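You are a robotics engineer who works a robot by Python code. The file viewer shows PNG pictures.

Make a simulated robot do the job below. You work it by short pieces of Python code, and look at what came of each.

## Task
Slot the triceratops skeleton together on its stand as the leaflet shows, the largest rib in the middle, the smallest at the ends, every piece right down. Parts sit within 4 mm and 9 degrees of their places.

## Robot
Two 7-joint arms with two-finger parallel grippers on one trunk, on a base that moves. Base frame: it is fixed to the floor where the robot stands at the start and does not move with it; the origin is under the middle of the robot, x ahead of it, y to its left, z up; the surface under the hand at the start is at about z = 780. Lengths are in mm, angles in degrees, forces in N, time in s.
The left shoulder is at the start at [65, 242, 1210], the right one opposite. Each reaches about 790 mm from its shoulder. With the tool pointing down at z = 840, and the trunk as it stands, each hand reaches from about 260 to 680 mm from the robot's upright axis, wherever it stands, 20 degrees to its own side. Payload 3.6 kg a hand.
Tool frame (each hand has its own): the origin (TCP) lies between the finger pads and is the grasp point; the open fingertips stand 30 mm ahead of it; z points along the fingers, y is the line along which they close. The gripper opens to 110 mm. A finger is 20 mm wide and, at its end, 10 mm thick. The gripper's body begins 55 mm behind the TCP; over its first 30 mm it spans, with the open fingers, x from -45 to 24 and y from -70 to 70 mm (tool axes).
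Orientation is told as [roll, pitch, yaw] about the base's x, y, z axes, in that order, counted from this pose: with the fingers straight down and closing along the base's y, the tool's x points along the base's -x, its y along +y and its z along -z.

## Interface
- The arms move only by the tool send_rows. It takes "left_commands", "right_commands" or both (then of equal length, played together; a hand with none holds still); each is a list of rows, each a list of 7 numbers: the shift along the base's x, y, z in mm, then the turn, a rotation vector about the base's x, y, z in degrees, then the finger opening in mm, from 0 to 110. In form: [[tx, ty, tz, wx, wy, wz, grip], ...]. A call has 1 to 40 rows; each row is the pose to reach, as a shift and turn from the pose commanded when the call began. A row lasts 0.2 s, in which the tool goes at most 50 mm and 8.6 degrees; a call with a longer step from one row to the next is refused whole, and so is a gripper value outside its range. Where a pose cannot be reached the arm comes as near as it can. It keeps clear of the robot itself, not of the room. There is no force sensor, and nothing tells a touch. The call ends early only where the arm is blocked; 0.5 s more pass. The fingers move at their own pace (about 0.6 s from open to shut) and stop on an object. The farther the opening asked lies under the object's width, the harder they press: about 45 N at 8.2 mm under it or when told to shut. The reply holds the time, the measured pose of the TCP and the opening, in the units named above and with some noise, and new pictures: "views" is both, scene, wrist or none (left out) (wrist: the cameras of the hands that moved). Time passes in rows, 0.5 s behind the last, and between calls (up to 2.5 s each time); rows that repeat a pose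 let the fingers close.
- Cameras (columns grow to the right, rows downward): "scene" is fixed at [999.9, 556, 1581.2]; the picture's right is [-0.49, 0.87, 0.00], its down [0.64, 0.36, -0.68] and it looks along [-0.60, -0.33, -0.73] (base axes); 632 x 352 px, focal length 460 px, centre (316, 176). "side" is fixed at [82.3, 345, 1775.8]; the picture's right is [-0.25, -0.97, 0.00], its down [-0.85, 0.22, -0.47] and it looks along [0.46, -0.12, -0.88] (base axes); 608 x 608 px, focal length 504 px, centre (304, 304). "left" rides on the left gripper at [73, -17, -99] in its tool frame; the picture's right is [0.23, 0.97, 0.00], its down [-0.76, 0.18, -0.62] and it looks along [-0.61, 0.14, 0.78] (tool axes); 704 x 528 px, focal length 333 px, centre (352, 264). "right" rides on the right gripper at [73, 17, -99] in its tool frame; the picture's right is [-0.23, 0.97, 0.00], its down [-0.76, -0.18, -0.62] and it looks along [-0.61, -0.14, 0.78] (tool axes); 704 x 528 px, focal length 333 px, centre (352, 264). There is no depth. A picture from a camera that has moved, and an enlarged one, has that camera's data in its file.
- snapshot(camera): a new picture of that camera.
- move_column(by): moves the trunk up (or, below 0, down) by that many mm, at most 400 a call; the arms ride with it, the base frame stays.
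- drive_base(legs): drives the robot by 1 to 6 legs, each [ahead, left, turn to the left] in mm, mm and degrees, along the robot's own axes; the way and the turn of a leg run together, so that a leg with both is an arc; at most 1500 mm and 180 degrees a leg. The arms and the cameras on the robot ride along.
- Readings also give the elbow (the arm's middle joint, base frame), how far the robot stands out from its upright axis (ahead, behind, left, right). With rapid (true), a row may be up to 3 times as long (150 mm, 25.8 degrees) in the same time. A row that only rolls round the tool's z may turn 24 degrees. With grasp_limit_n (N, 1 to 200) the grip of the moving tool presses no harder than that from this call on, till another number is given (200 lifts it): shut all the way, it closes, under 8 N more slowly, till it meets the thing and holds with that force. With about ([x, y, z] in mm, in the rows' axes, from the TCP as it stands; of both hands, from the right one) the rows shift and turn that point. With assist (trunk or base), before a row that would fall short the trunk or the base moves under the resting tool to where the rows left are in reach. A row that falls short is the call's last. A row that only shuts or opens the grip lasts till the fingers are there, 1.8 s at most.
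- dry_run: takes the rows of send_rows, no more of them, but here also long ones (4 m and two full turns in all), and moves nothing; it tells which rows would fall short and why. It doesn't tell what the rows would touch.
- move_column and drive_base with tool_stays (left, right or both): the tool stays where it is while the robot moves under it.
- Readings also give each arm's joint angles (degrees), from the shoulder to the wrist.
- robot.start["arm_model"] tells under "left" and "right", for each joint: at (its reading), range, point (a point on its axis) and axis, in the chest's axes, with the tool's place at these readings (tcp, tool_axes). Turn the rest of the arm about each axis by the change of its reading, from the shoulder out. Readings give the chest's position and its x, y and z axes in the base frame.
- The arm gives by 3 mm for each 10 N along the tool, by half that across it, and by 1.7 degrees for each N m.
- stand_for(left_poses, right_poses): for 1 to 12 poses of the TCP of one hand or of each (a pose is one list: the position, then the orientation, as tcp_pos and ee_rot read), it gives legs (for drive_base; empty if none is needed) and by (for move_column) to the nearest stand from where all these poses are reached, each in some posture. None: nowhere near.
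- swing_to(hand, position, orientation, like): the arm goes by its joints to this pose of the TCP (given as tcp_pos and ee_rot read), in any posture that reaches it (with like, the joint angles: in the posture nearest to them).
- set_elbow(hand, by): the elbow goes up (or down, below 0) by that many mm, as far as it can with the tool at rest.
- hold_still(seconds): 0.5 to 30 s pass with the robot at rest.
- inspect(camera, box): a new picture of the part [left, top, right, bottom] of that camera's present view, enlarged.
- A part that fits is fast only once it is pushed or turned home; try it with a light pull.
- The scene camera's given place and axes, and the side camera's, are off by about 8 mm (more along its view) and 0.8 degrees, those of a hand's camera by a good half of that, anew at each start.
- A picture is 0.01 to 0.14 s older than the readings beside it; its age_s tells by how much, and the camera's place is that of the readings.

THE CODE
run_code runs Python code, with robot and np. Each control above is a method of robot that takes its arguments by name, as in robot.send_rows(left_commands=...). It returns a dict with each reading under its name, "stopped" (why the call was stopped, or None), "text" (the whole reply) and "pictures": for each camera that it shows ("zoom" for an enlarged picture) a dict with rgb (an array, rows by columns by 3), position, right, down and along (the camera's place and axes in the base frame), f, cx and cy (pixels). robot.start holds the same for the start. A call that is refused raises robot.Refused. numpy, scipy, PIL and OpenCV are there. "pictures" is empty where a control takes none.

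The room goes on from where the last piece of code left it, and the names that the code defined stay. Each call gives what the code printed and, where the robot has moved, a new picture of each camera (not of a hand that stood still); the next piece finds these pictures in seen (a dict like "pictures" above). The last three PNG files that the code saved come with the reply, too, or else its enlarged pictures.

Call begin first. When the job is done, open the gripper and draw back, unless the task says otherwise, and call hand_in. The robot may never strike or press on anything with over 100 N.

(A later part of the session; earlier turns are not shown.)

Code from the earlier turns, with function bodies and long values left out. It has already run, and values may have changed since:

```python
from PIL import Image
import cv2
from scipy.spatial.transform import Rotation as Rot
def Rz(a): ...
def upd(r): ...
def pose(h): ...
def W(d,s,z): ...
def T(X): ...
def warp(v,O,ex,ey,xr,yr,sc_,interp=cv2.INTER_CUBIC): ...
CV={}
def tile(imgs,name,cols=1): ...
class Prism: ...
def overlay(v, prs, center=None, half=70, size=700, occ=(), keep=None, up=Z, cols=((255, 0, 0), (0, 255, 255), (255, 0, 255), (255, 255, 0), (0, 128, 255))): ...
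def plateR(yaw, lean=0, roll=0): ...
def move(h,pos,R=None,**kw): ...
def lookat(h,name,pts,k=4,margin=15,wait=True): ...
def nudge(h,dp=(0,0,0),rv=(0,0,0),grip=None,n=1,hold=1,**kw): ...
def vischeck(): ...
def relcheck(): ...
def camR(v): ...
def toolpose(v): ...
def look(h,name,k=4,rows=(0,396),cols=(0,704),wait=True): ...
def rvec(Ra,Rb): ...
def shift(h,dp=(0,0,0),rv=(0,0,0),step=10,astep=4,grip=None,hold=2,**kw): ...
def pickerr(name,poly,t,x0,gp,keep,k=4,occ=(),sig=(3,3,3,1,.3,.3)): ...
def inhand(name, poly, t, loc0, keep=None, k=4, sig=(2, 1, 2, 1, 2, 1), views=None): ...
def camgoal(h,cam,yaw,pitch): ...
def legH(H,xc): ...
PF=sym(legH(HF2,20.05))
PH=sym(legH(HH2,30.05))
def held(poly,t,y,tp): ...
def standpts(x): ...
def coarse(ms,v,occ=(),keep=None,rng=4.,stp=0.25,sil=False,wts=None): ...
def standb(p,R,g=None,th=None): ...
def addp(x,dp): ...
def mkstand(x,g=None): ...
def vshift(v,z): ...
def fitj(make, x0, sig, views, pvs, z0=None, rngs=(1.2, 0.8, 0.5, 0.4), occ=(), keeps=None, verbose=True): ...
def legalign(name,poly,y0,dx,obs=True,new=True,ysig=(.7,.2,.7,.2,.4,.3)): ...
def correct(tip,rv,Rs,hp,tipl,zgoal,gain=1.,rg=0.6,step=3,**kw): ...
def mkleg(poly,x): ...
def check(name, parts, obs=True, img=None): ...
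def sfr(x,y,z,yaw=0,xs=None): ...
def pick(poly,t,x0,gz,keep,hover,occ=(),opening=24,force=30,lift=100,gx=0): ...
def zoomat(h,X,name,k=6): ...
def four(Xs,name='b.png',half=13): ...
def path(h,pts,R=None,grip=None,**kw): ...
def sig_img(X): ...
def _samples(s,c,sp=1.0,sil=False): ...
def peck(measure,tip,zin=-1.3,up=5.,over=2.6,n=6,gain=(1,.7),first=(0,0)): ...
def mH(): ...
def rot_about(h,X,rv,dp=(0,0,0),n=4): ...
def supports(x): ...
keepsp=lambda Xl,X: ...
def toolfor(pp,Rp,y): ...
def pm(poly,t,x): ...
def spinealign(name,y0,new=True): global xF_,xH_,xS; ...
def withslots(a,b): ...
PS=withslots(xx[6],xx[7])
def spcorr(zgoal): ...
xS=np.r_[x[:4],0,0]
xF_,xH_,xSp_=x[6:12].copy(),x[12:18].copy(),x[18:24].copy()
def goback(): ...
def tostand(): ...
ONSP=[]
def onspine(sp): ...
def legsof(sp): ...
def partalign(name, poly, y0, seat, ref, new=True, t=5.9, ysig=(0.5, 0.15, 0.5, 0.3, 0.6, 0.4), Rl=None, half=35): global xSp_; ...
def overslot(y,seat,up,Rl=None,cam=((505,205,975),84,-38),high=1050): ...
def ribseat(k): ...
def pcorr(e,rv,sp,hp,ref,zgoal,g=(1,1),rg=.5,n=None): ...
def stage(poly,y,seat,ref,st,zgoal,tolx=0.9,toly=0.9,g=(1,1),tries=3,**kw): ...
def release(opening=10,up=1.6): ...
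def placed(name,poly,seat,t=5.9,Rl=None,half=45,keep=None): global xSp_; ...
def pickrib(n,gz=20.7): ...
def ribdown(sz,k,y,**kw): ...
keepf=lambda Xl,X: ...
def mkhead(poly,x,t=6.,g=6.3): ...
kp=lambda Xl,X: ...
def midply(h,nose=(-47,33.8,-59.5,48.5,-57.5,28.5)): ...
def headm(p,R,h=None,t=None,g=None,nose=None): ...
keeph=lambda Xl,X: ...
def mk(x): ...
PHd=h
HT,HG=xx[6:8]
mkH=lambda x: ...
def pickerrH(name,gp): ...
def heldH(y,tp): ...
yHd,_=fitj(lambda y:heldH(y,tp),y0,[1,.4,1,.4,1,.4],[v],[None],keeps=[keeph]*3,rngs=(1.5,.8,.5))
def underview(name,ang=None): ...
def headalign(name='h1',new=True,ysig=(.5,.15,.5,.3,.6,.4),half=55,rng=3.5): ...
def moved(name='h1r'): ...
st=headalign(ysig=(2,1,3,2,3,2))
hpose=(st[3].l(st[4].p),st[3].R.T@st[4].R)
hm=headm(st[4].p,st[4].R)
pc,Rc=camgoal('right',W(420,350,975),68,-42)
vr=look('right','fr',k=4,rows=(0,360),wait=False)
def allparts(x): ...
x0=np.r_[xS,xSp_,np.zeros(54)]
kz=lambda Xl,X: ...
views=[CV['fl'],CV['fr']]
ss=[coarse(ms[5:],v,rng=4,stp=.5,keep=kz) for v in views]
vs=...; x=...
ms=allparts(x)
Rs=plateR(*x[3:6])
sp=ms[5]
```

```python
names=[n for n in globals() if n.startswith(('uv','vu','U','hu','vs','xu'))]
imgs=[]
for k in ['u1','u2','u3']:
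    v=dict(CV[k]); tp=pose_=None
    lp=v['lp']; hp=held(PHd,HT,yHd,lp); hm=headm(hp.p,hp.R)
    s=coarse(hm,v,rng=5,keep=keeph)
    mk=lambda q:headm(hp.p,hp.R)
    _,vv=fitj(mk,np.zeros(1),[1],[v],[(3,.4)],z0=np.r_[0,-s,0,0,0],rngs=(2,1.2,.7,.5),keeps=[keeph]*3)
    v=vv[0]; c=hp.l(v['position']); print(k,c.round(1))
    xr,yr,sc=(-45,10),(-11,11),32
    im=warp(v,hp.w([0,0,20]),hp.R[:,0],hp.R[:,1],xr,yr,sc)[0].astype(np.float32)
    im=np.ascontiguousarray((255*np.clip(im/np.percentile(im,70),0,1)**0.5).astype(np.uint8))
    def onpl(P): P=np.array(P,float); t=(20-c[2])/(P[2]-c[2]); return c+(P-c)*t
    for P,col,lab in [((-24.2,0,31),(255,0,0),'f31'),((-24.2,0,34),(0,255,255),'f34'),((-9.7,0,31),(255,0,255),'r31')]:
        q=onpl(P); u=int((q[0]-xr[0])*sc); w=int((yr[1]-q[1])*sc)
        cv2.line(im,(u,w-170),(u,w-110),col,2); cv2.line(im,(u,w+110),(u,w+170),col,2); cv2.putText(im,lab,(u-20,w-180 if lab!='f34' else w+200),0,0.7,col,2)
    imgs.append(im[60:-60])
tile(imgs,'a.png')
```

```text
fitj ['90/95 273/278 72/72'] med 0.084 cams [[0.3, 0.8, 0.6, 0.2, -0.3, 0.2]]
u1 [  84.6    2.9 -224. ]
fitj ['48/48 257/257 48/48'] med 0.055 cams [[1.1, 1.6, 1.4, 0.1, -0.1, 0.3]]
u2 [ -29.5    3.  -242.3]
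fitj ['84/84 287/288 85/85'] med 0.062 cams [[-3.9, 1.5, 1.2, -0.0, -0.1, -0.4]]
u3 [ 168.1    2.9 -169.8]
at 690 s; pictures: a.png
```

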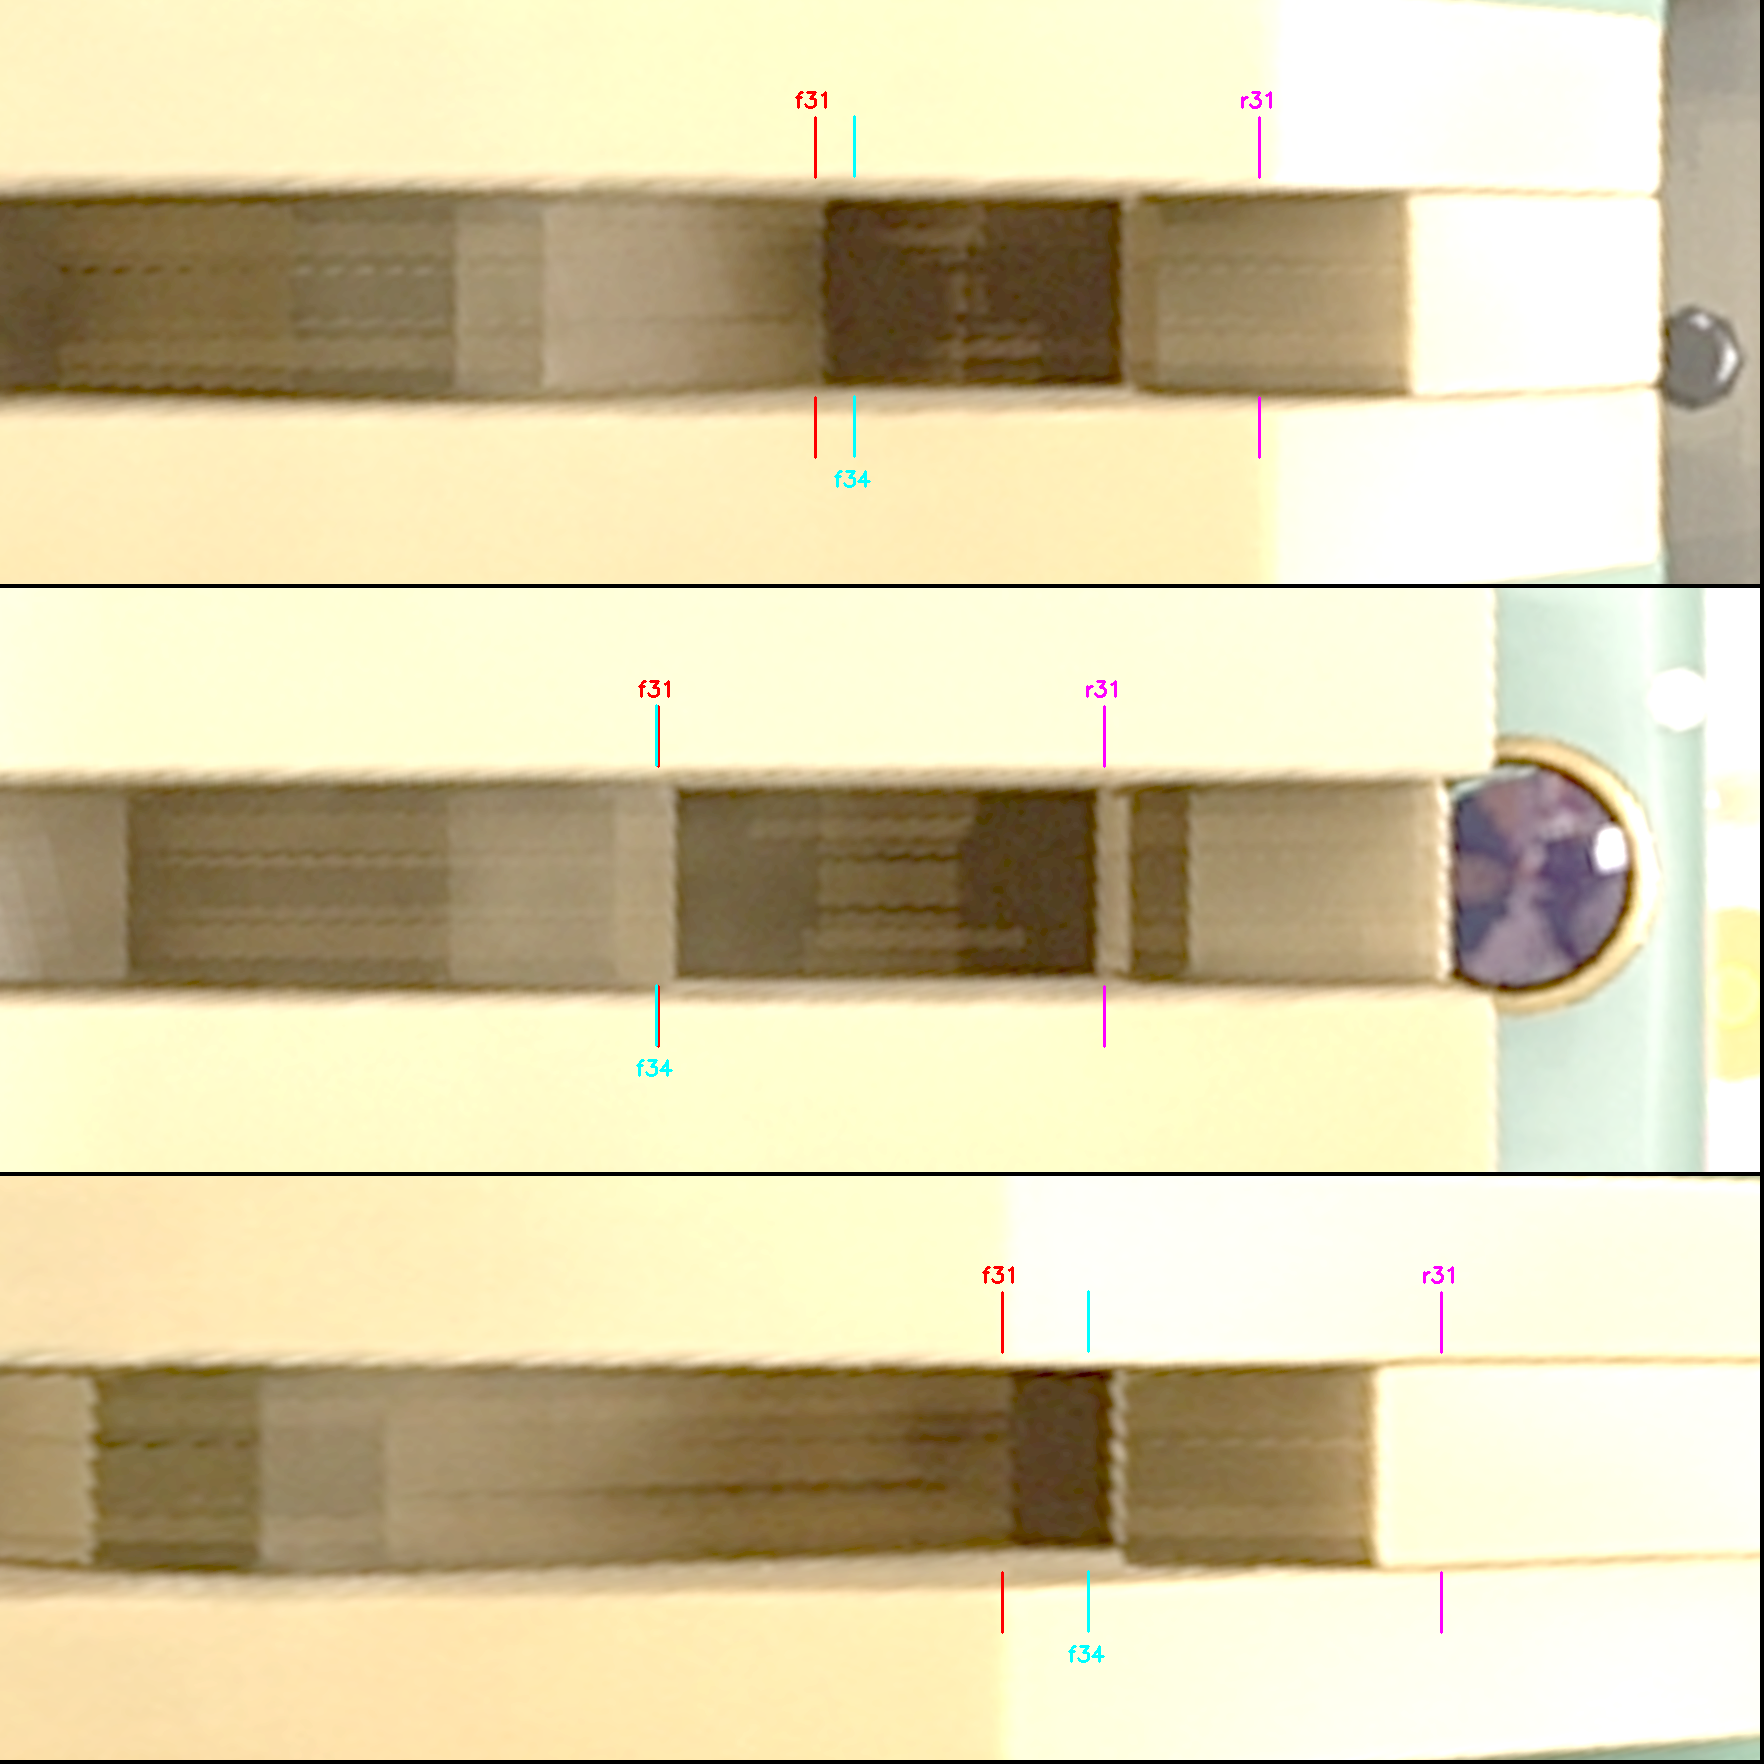

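```python
move('left',W(545,480,1100),[0,0,-71.3],quiet=True)
for nme,cam,yaw,pit in [('fr2',(430,290,985),52,-40),('fr3',(520,190,975),76,-38)]:
    pc,Rc=camgoal('right',W(*cam),yaw,pit); print(nme,T(pc).round(),pm(PS,5.9,xSp_).l(pc).round())
    move('right',pc,Rc,quiet=True); look('right',nme,k=4,rows=(0,360))
views=[CV[k] for k in ['fr','fr2','fr3']]
x0=np.r_[xS,xSp_,np.zeros(54)]; ms=allparts(x0)
ss=[coarse(ms,v,rng=4,stp=.5,keep=lambda Xl,X:X[:,2]>xS[2]-.5) for v in views]
x,vs=fitj(allparts,x0,np.r_[1,1,.3,.5,.03,.03,2,2,2,2,2,2,[2,2,2,2,2,2]*9],views,[(1.5,.25)]*3,z0=np.r_[x0,np.concatenate([np.r_[-s,0,0,0] for s in ss])],rngs=(2,1.2,.7),keeps=[None]*5+[kz]*9+[keeph]*3)
ms=allparts(x); Rs=plateR(*x[3:6]); print('stand',x[:6],'was',xS)
sp=ms[5]; print('spine in stand',Rs.T@(sp.p-W(*x[:3])),Rs.T@rvec(sp.R,Rs))
for nme,m in zip(['front','hind']+[o[4] for o in ONSP]+['head'],ms[6:15]):
    Rl=np.eye(3) if nme=='head' else Rz(90)
    print(nme,'in stand',(Rs.T@(m.p-W(*x[:3]))).round(1),'on spine',sp.l(m.p).round(1),'rot',(Rs.T@rvec(m.R,Rs@Rl)).round(1))
print('leg length',np.array(PF)[:,1].min(),np.array(PH)[:,1].min())
tile([overlay(v_,ms,sp.w([65,0,-10]),(190,100),1800,keep=lambda Xl,X:X[:,2]>x[2]-.3) for v_ in vs[1:]],'a.png')
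```

```text
fr2 [536. 336. 956.] [  98. -135.   79.]
fr3 [598. 274. 942.] [174. -93.  65.]
fitj ['118/180 45/66 40/68 4/43 32/41 369/396 367/428 371/492 207/229 118/123 196/233 173/192 182/209 291/328 237/313 144/152 108/121', '187/222 52/62 10/61 0/38 42/49 655/712 365/420 345/443 260/322 217/261 210/256 179/209 120/142 161/176 1/1', '172/173 37/42 48/60 38/42 36/41 578/637 288/310 475/499 196/290 177/227 193/247 162/188 160/194 53/55'] med 0.092 cams [[0.6, -0.2, -1.3, 0.0, 0.1, 0.1], [0.2, -0.3, -0.8, 0.2, 0.1, 0.1], [-0.6, 0.5, -1.5, 0.1, -0.0, -0.1]]
stand [641.25 466.92 802.92  34.74   0.01  -0.01] was [641.21 466.82 802.75  35.04   0.     0.  ]
spine in stand [-0.22 -1.35 73.01] [-0.1   0.09  0.36]
front in stand [ 0.8 -0.7 94.3] on spine [ 0.9  0.6 21.3] rot [0.1 0.2 0.2]
hind in stand [136.8  -0.7  94.4] on spine [137.   -0.2  21.6] rot [0.1 0.2 0.1]
L in stand [ 68.9  -0.9 125. ] on spine [69.  -0.1 52.1] rot [0.7 0.3 0. ]
M1 in stand [ 47.6  -0.8 124. ] on spine [47.8  0.2 51. ] rot [0.5 0.2 0.2]
M2 in stand [ 90.   -0.7 124.3] on spine [90.2  0.  51.4] rot [-0.1  0.1  0.1]
S1 in stand [ 25.6  -0.6 121.3] on spine [25.8  0.5 48.3] rot [-0.1  0.1  0.4]
S2 in stand [111.8  -0.6 122.6] on spine [111.9  -0.1  49.7] rot [0.2 0.  0.6]
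frill in stand [-33.2  -0.8 147.2] on spine [-33.1   0.6  74.2] rot [ 0.  -0.1  0.3]
head in stand [-41.9  -2.   82.4] on spine [-41.7  -0.4   9.4] rot [ 0.1 -1.9 -0.3]
leg length -109.3 -109.3
at 696 s; pictures: scene, right, left, side, a.png
```

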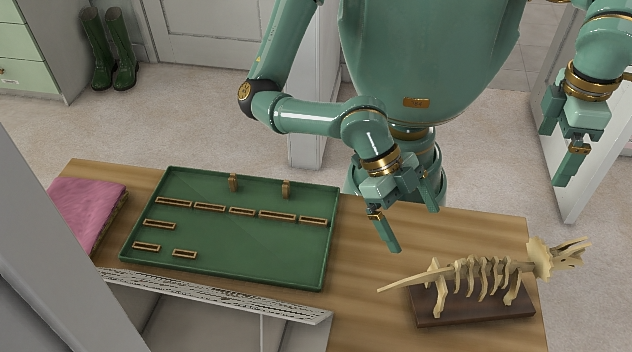

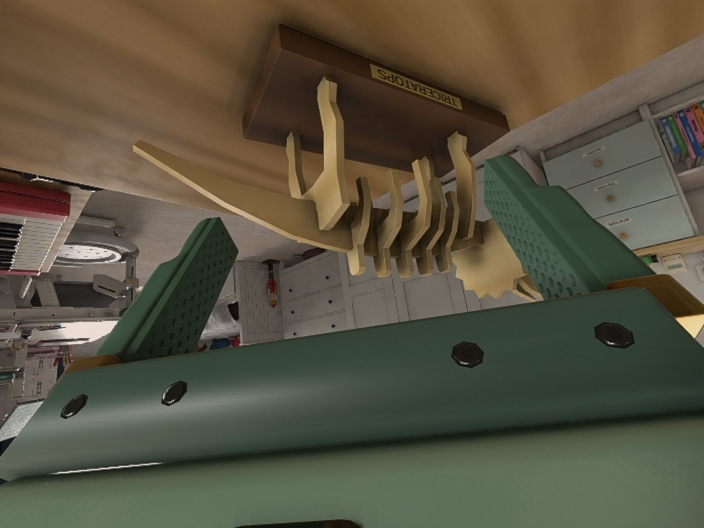

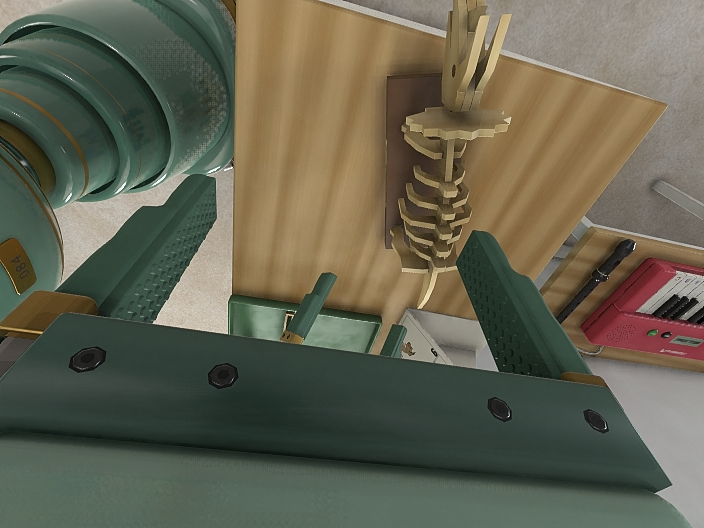

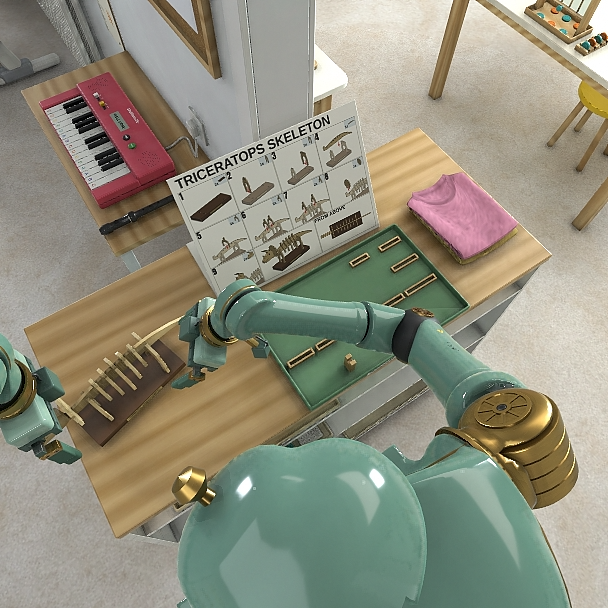

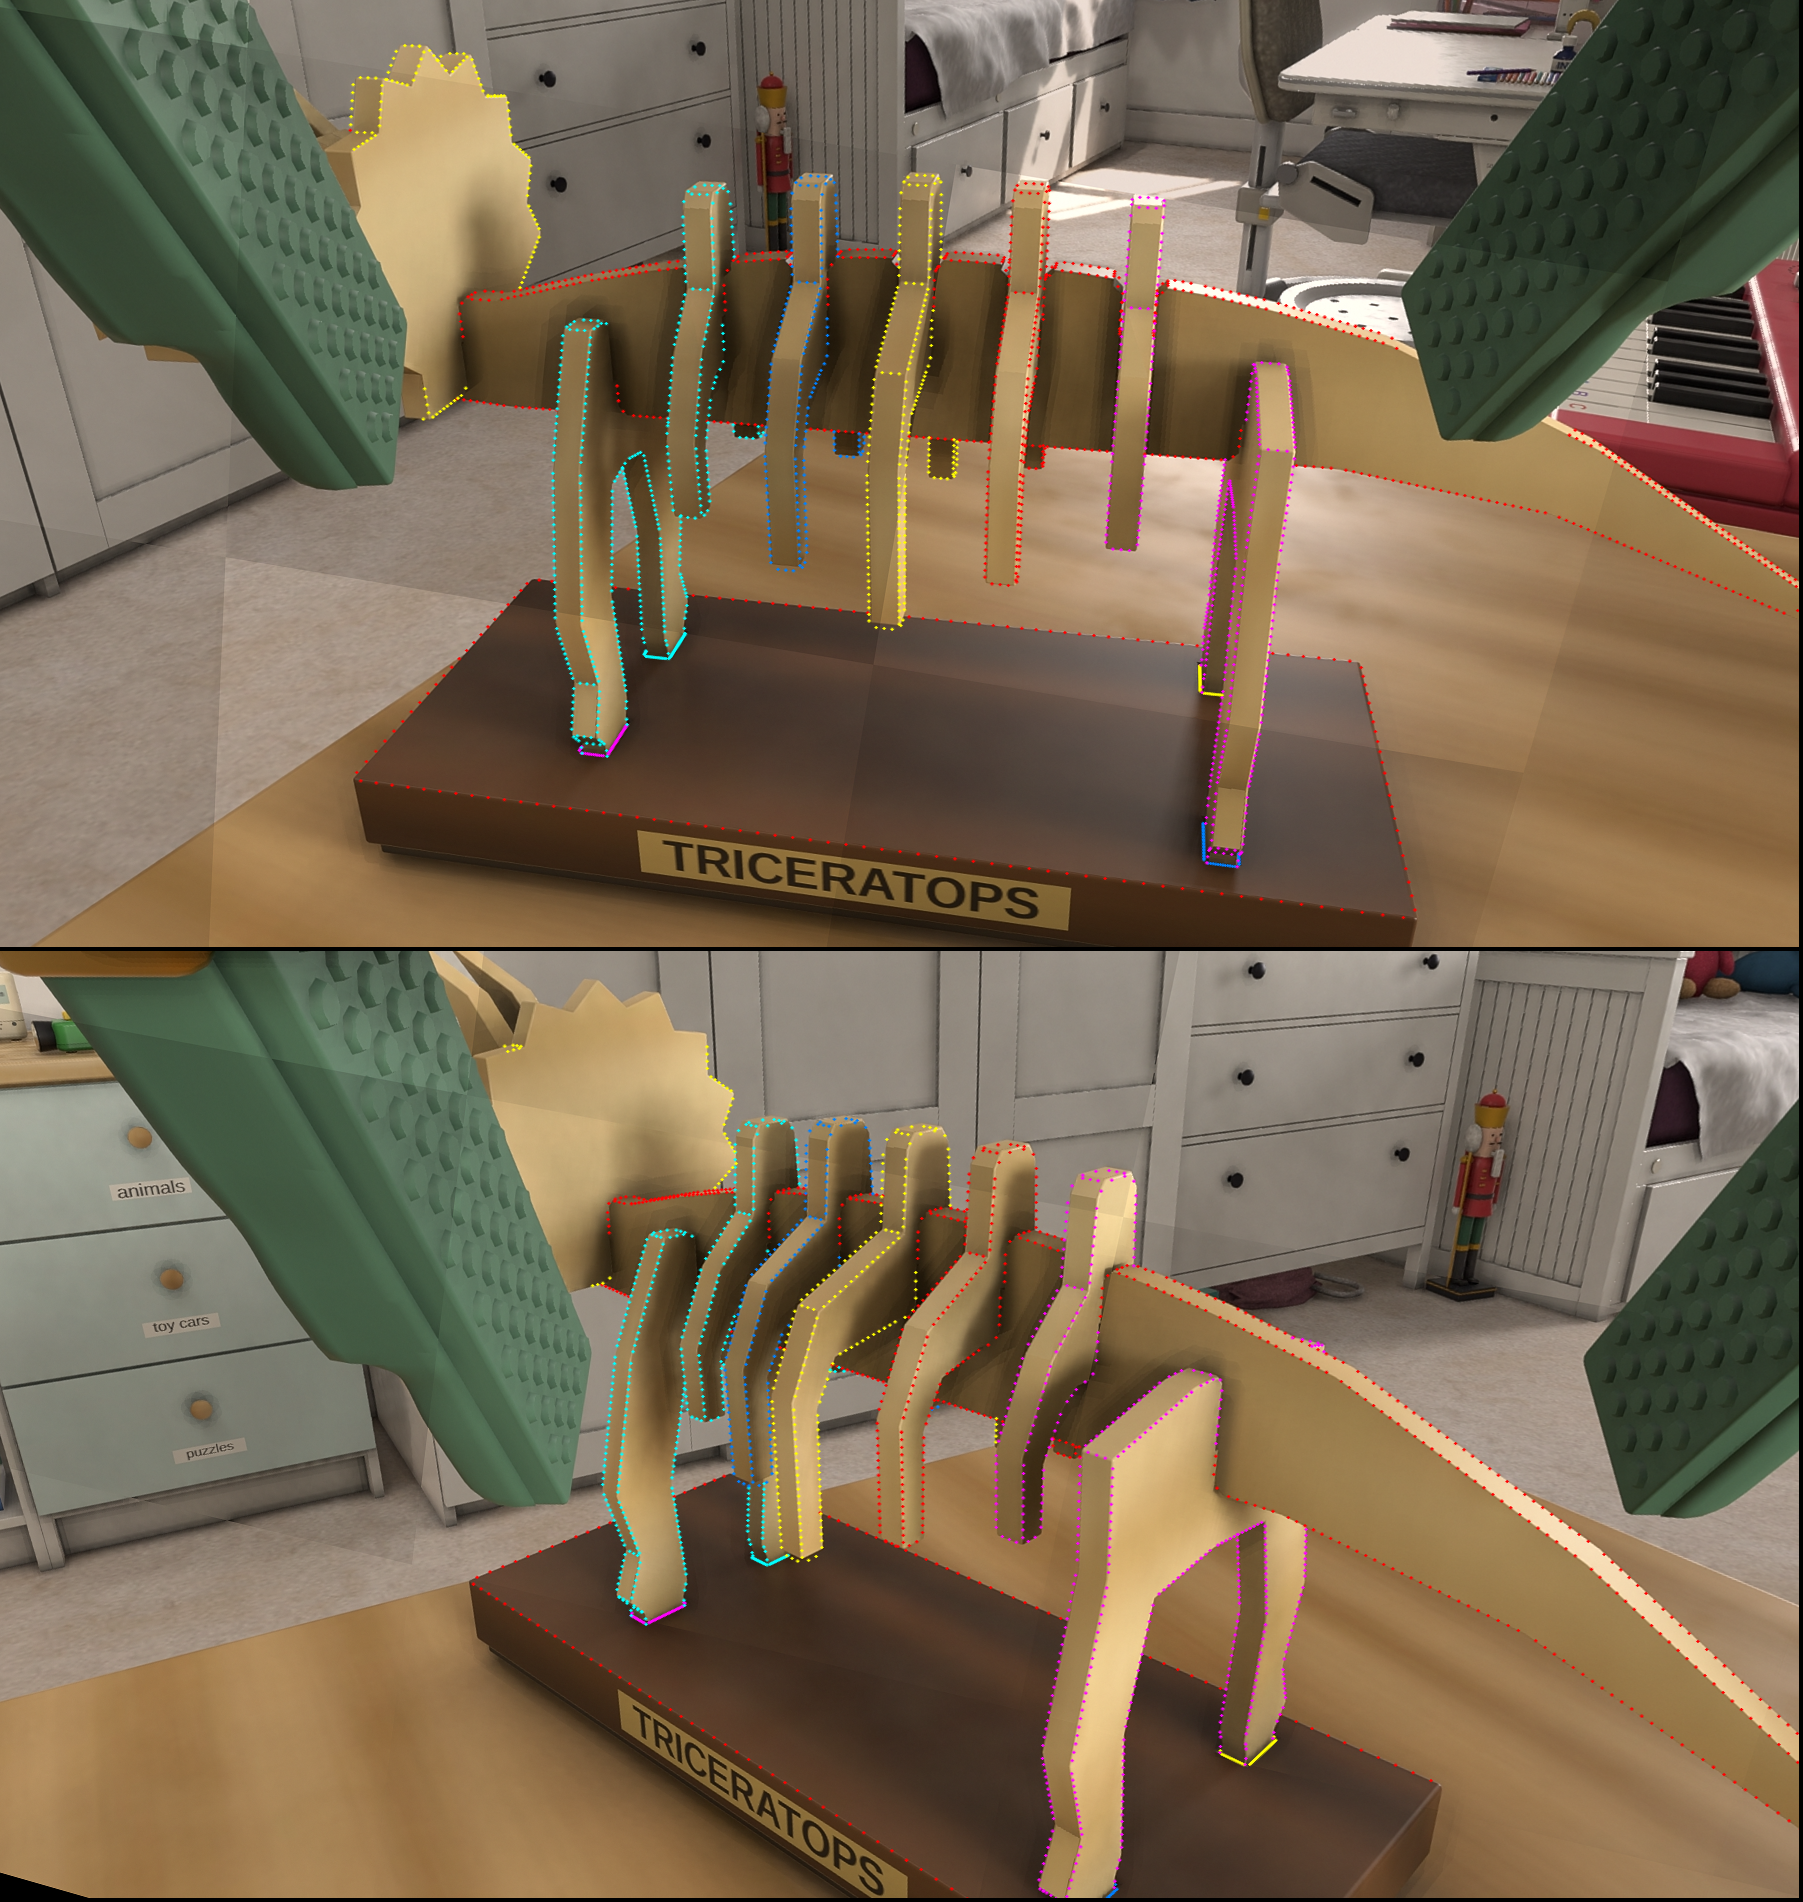

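```python
move('right',W(470,150,1050),[0,-15,65],quiet=True); move('right',W(440,-30,1070),[0,0,60],quiet=True)
move('left',W(440,560,1120),[0,0,-71.3],quiet=True)
r=upd(robot.hold_still(seconds=5)); print(T(pose('left')[0]),T(pose('right')[0]),r['left_width'],r['right_width'],r['stopped'])
a=robot.inspect(camera='side',box=[200,200,380,300])['pictures']['zoom']['rgb']
b=robot.inspect(camera='scene',box=[360,215,610,340])['pictures']['zoom']['rgb']
c=robot.inspect(camera='side',box=[0,290,220,470])['pictures']['zoom']['rgb']
tile([cv2.resize(i,(900,int(900*i.shape[0]/i.shape[1])),interpolation=cv2.INTER_CUBIC) for i in (a,b,c)],'a.png',2)
```

```text
[ 440.34  560.14 1118.4 ] [ 439.39  -29.99 1069.9 ] 110.0 109.9 None
at 705 s; pictures: scene, right, left, side, a.png
```

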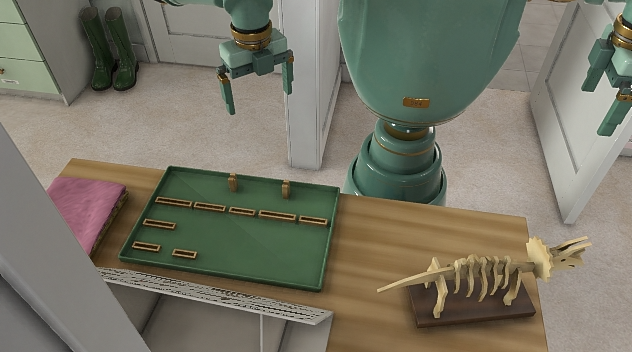

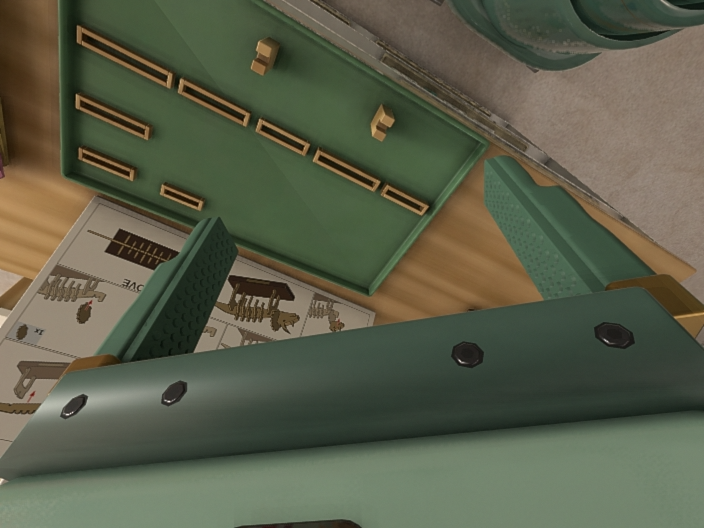

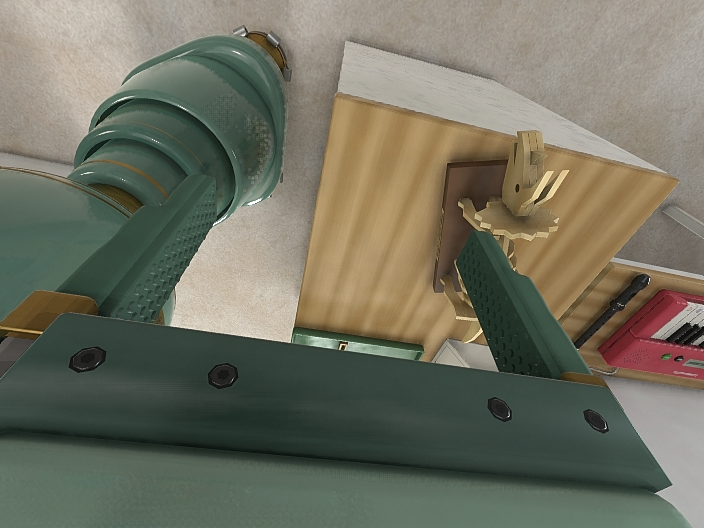

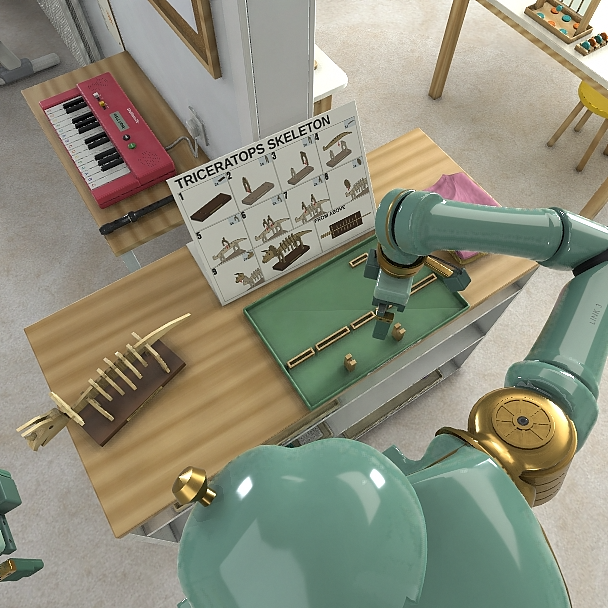

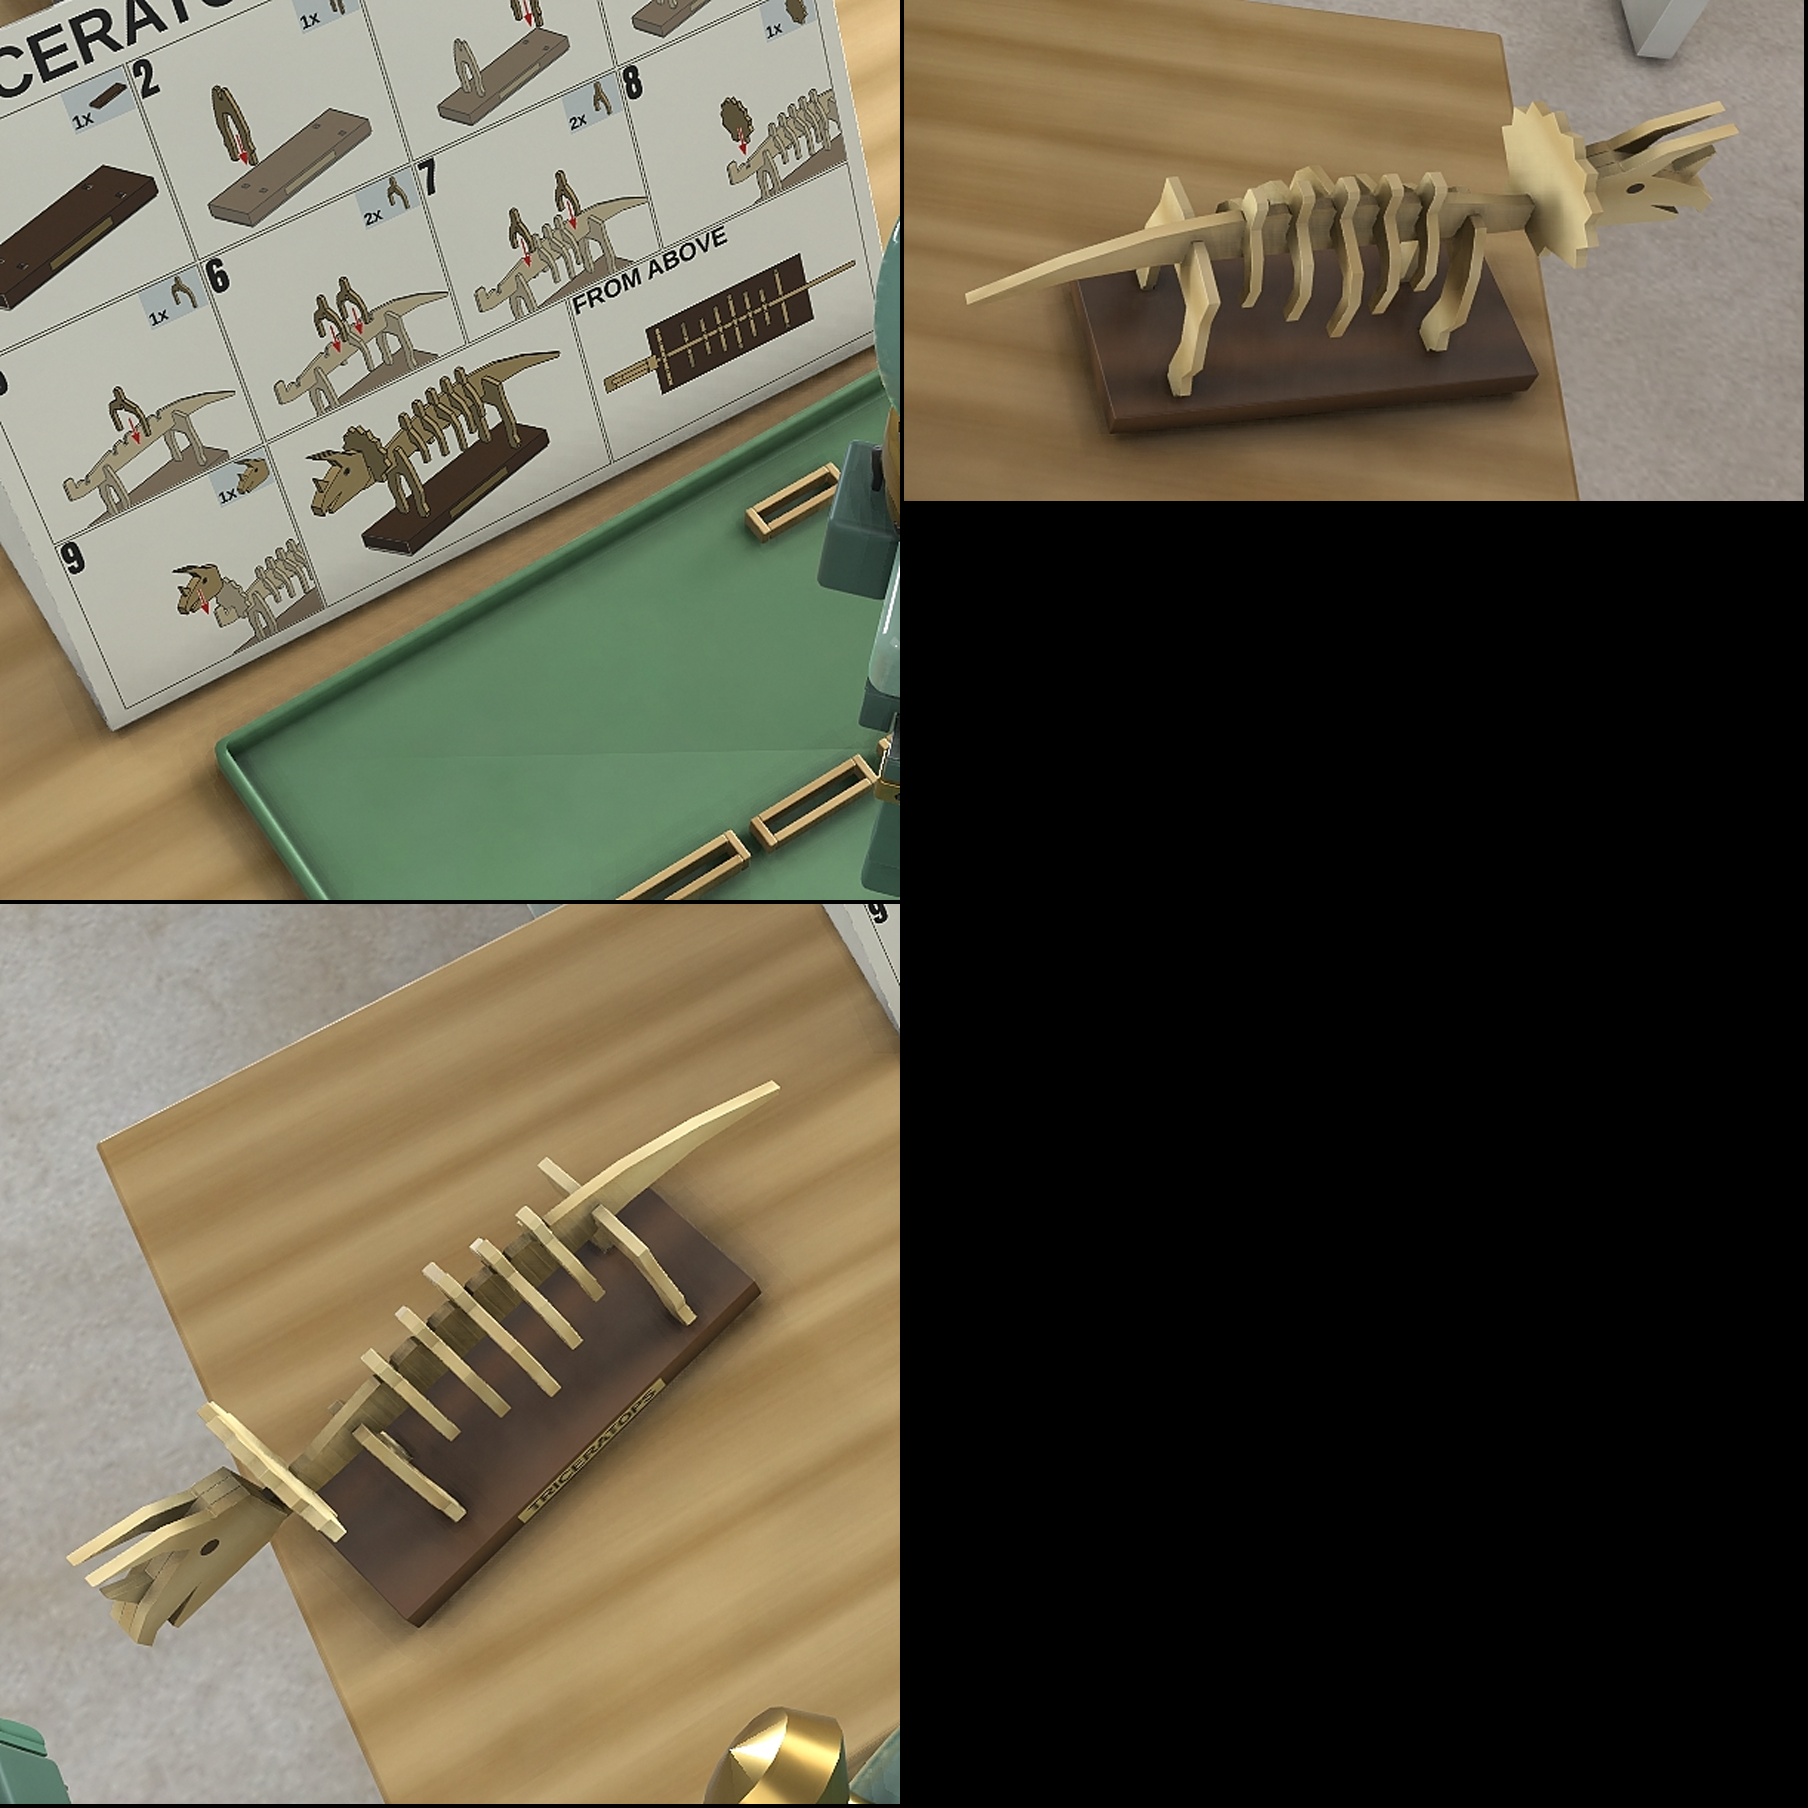

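Request:
hand_in()

```text
Handed in.
```

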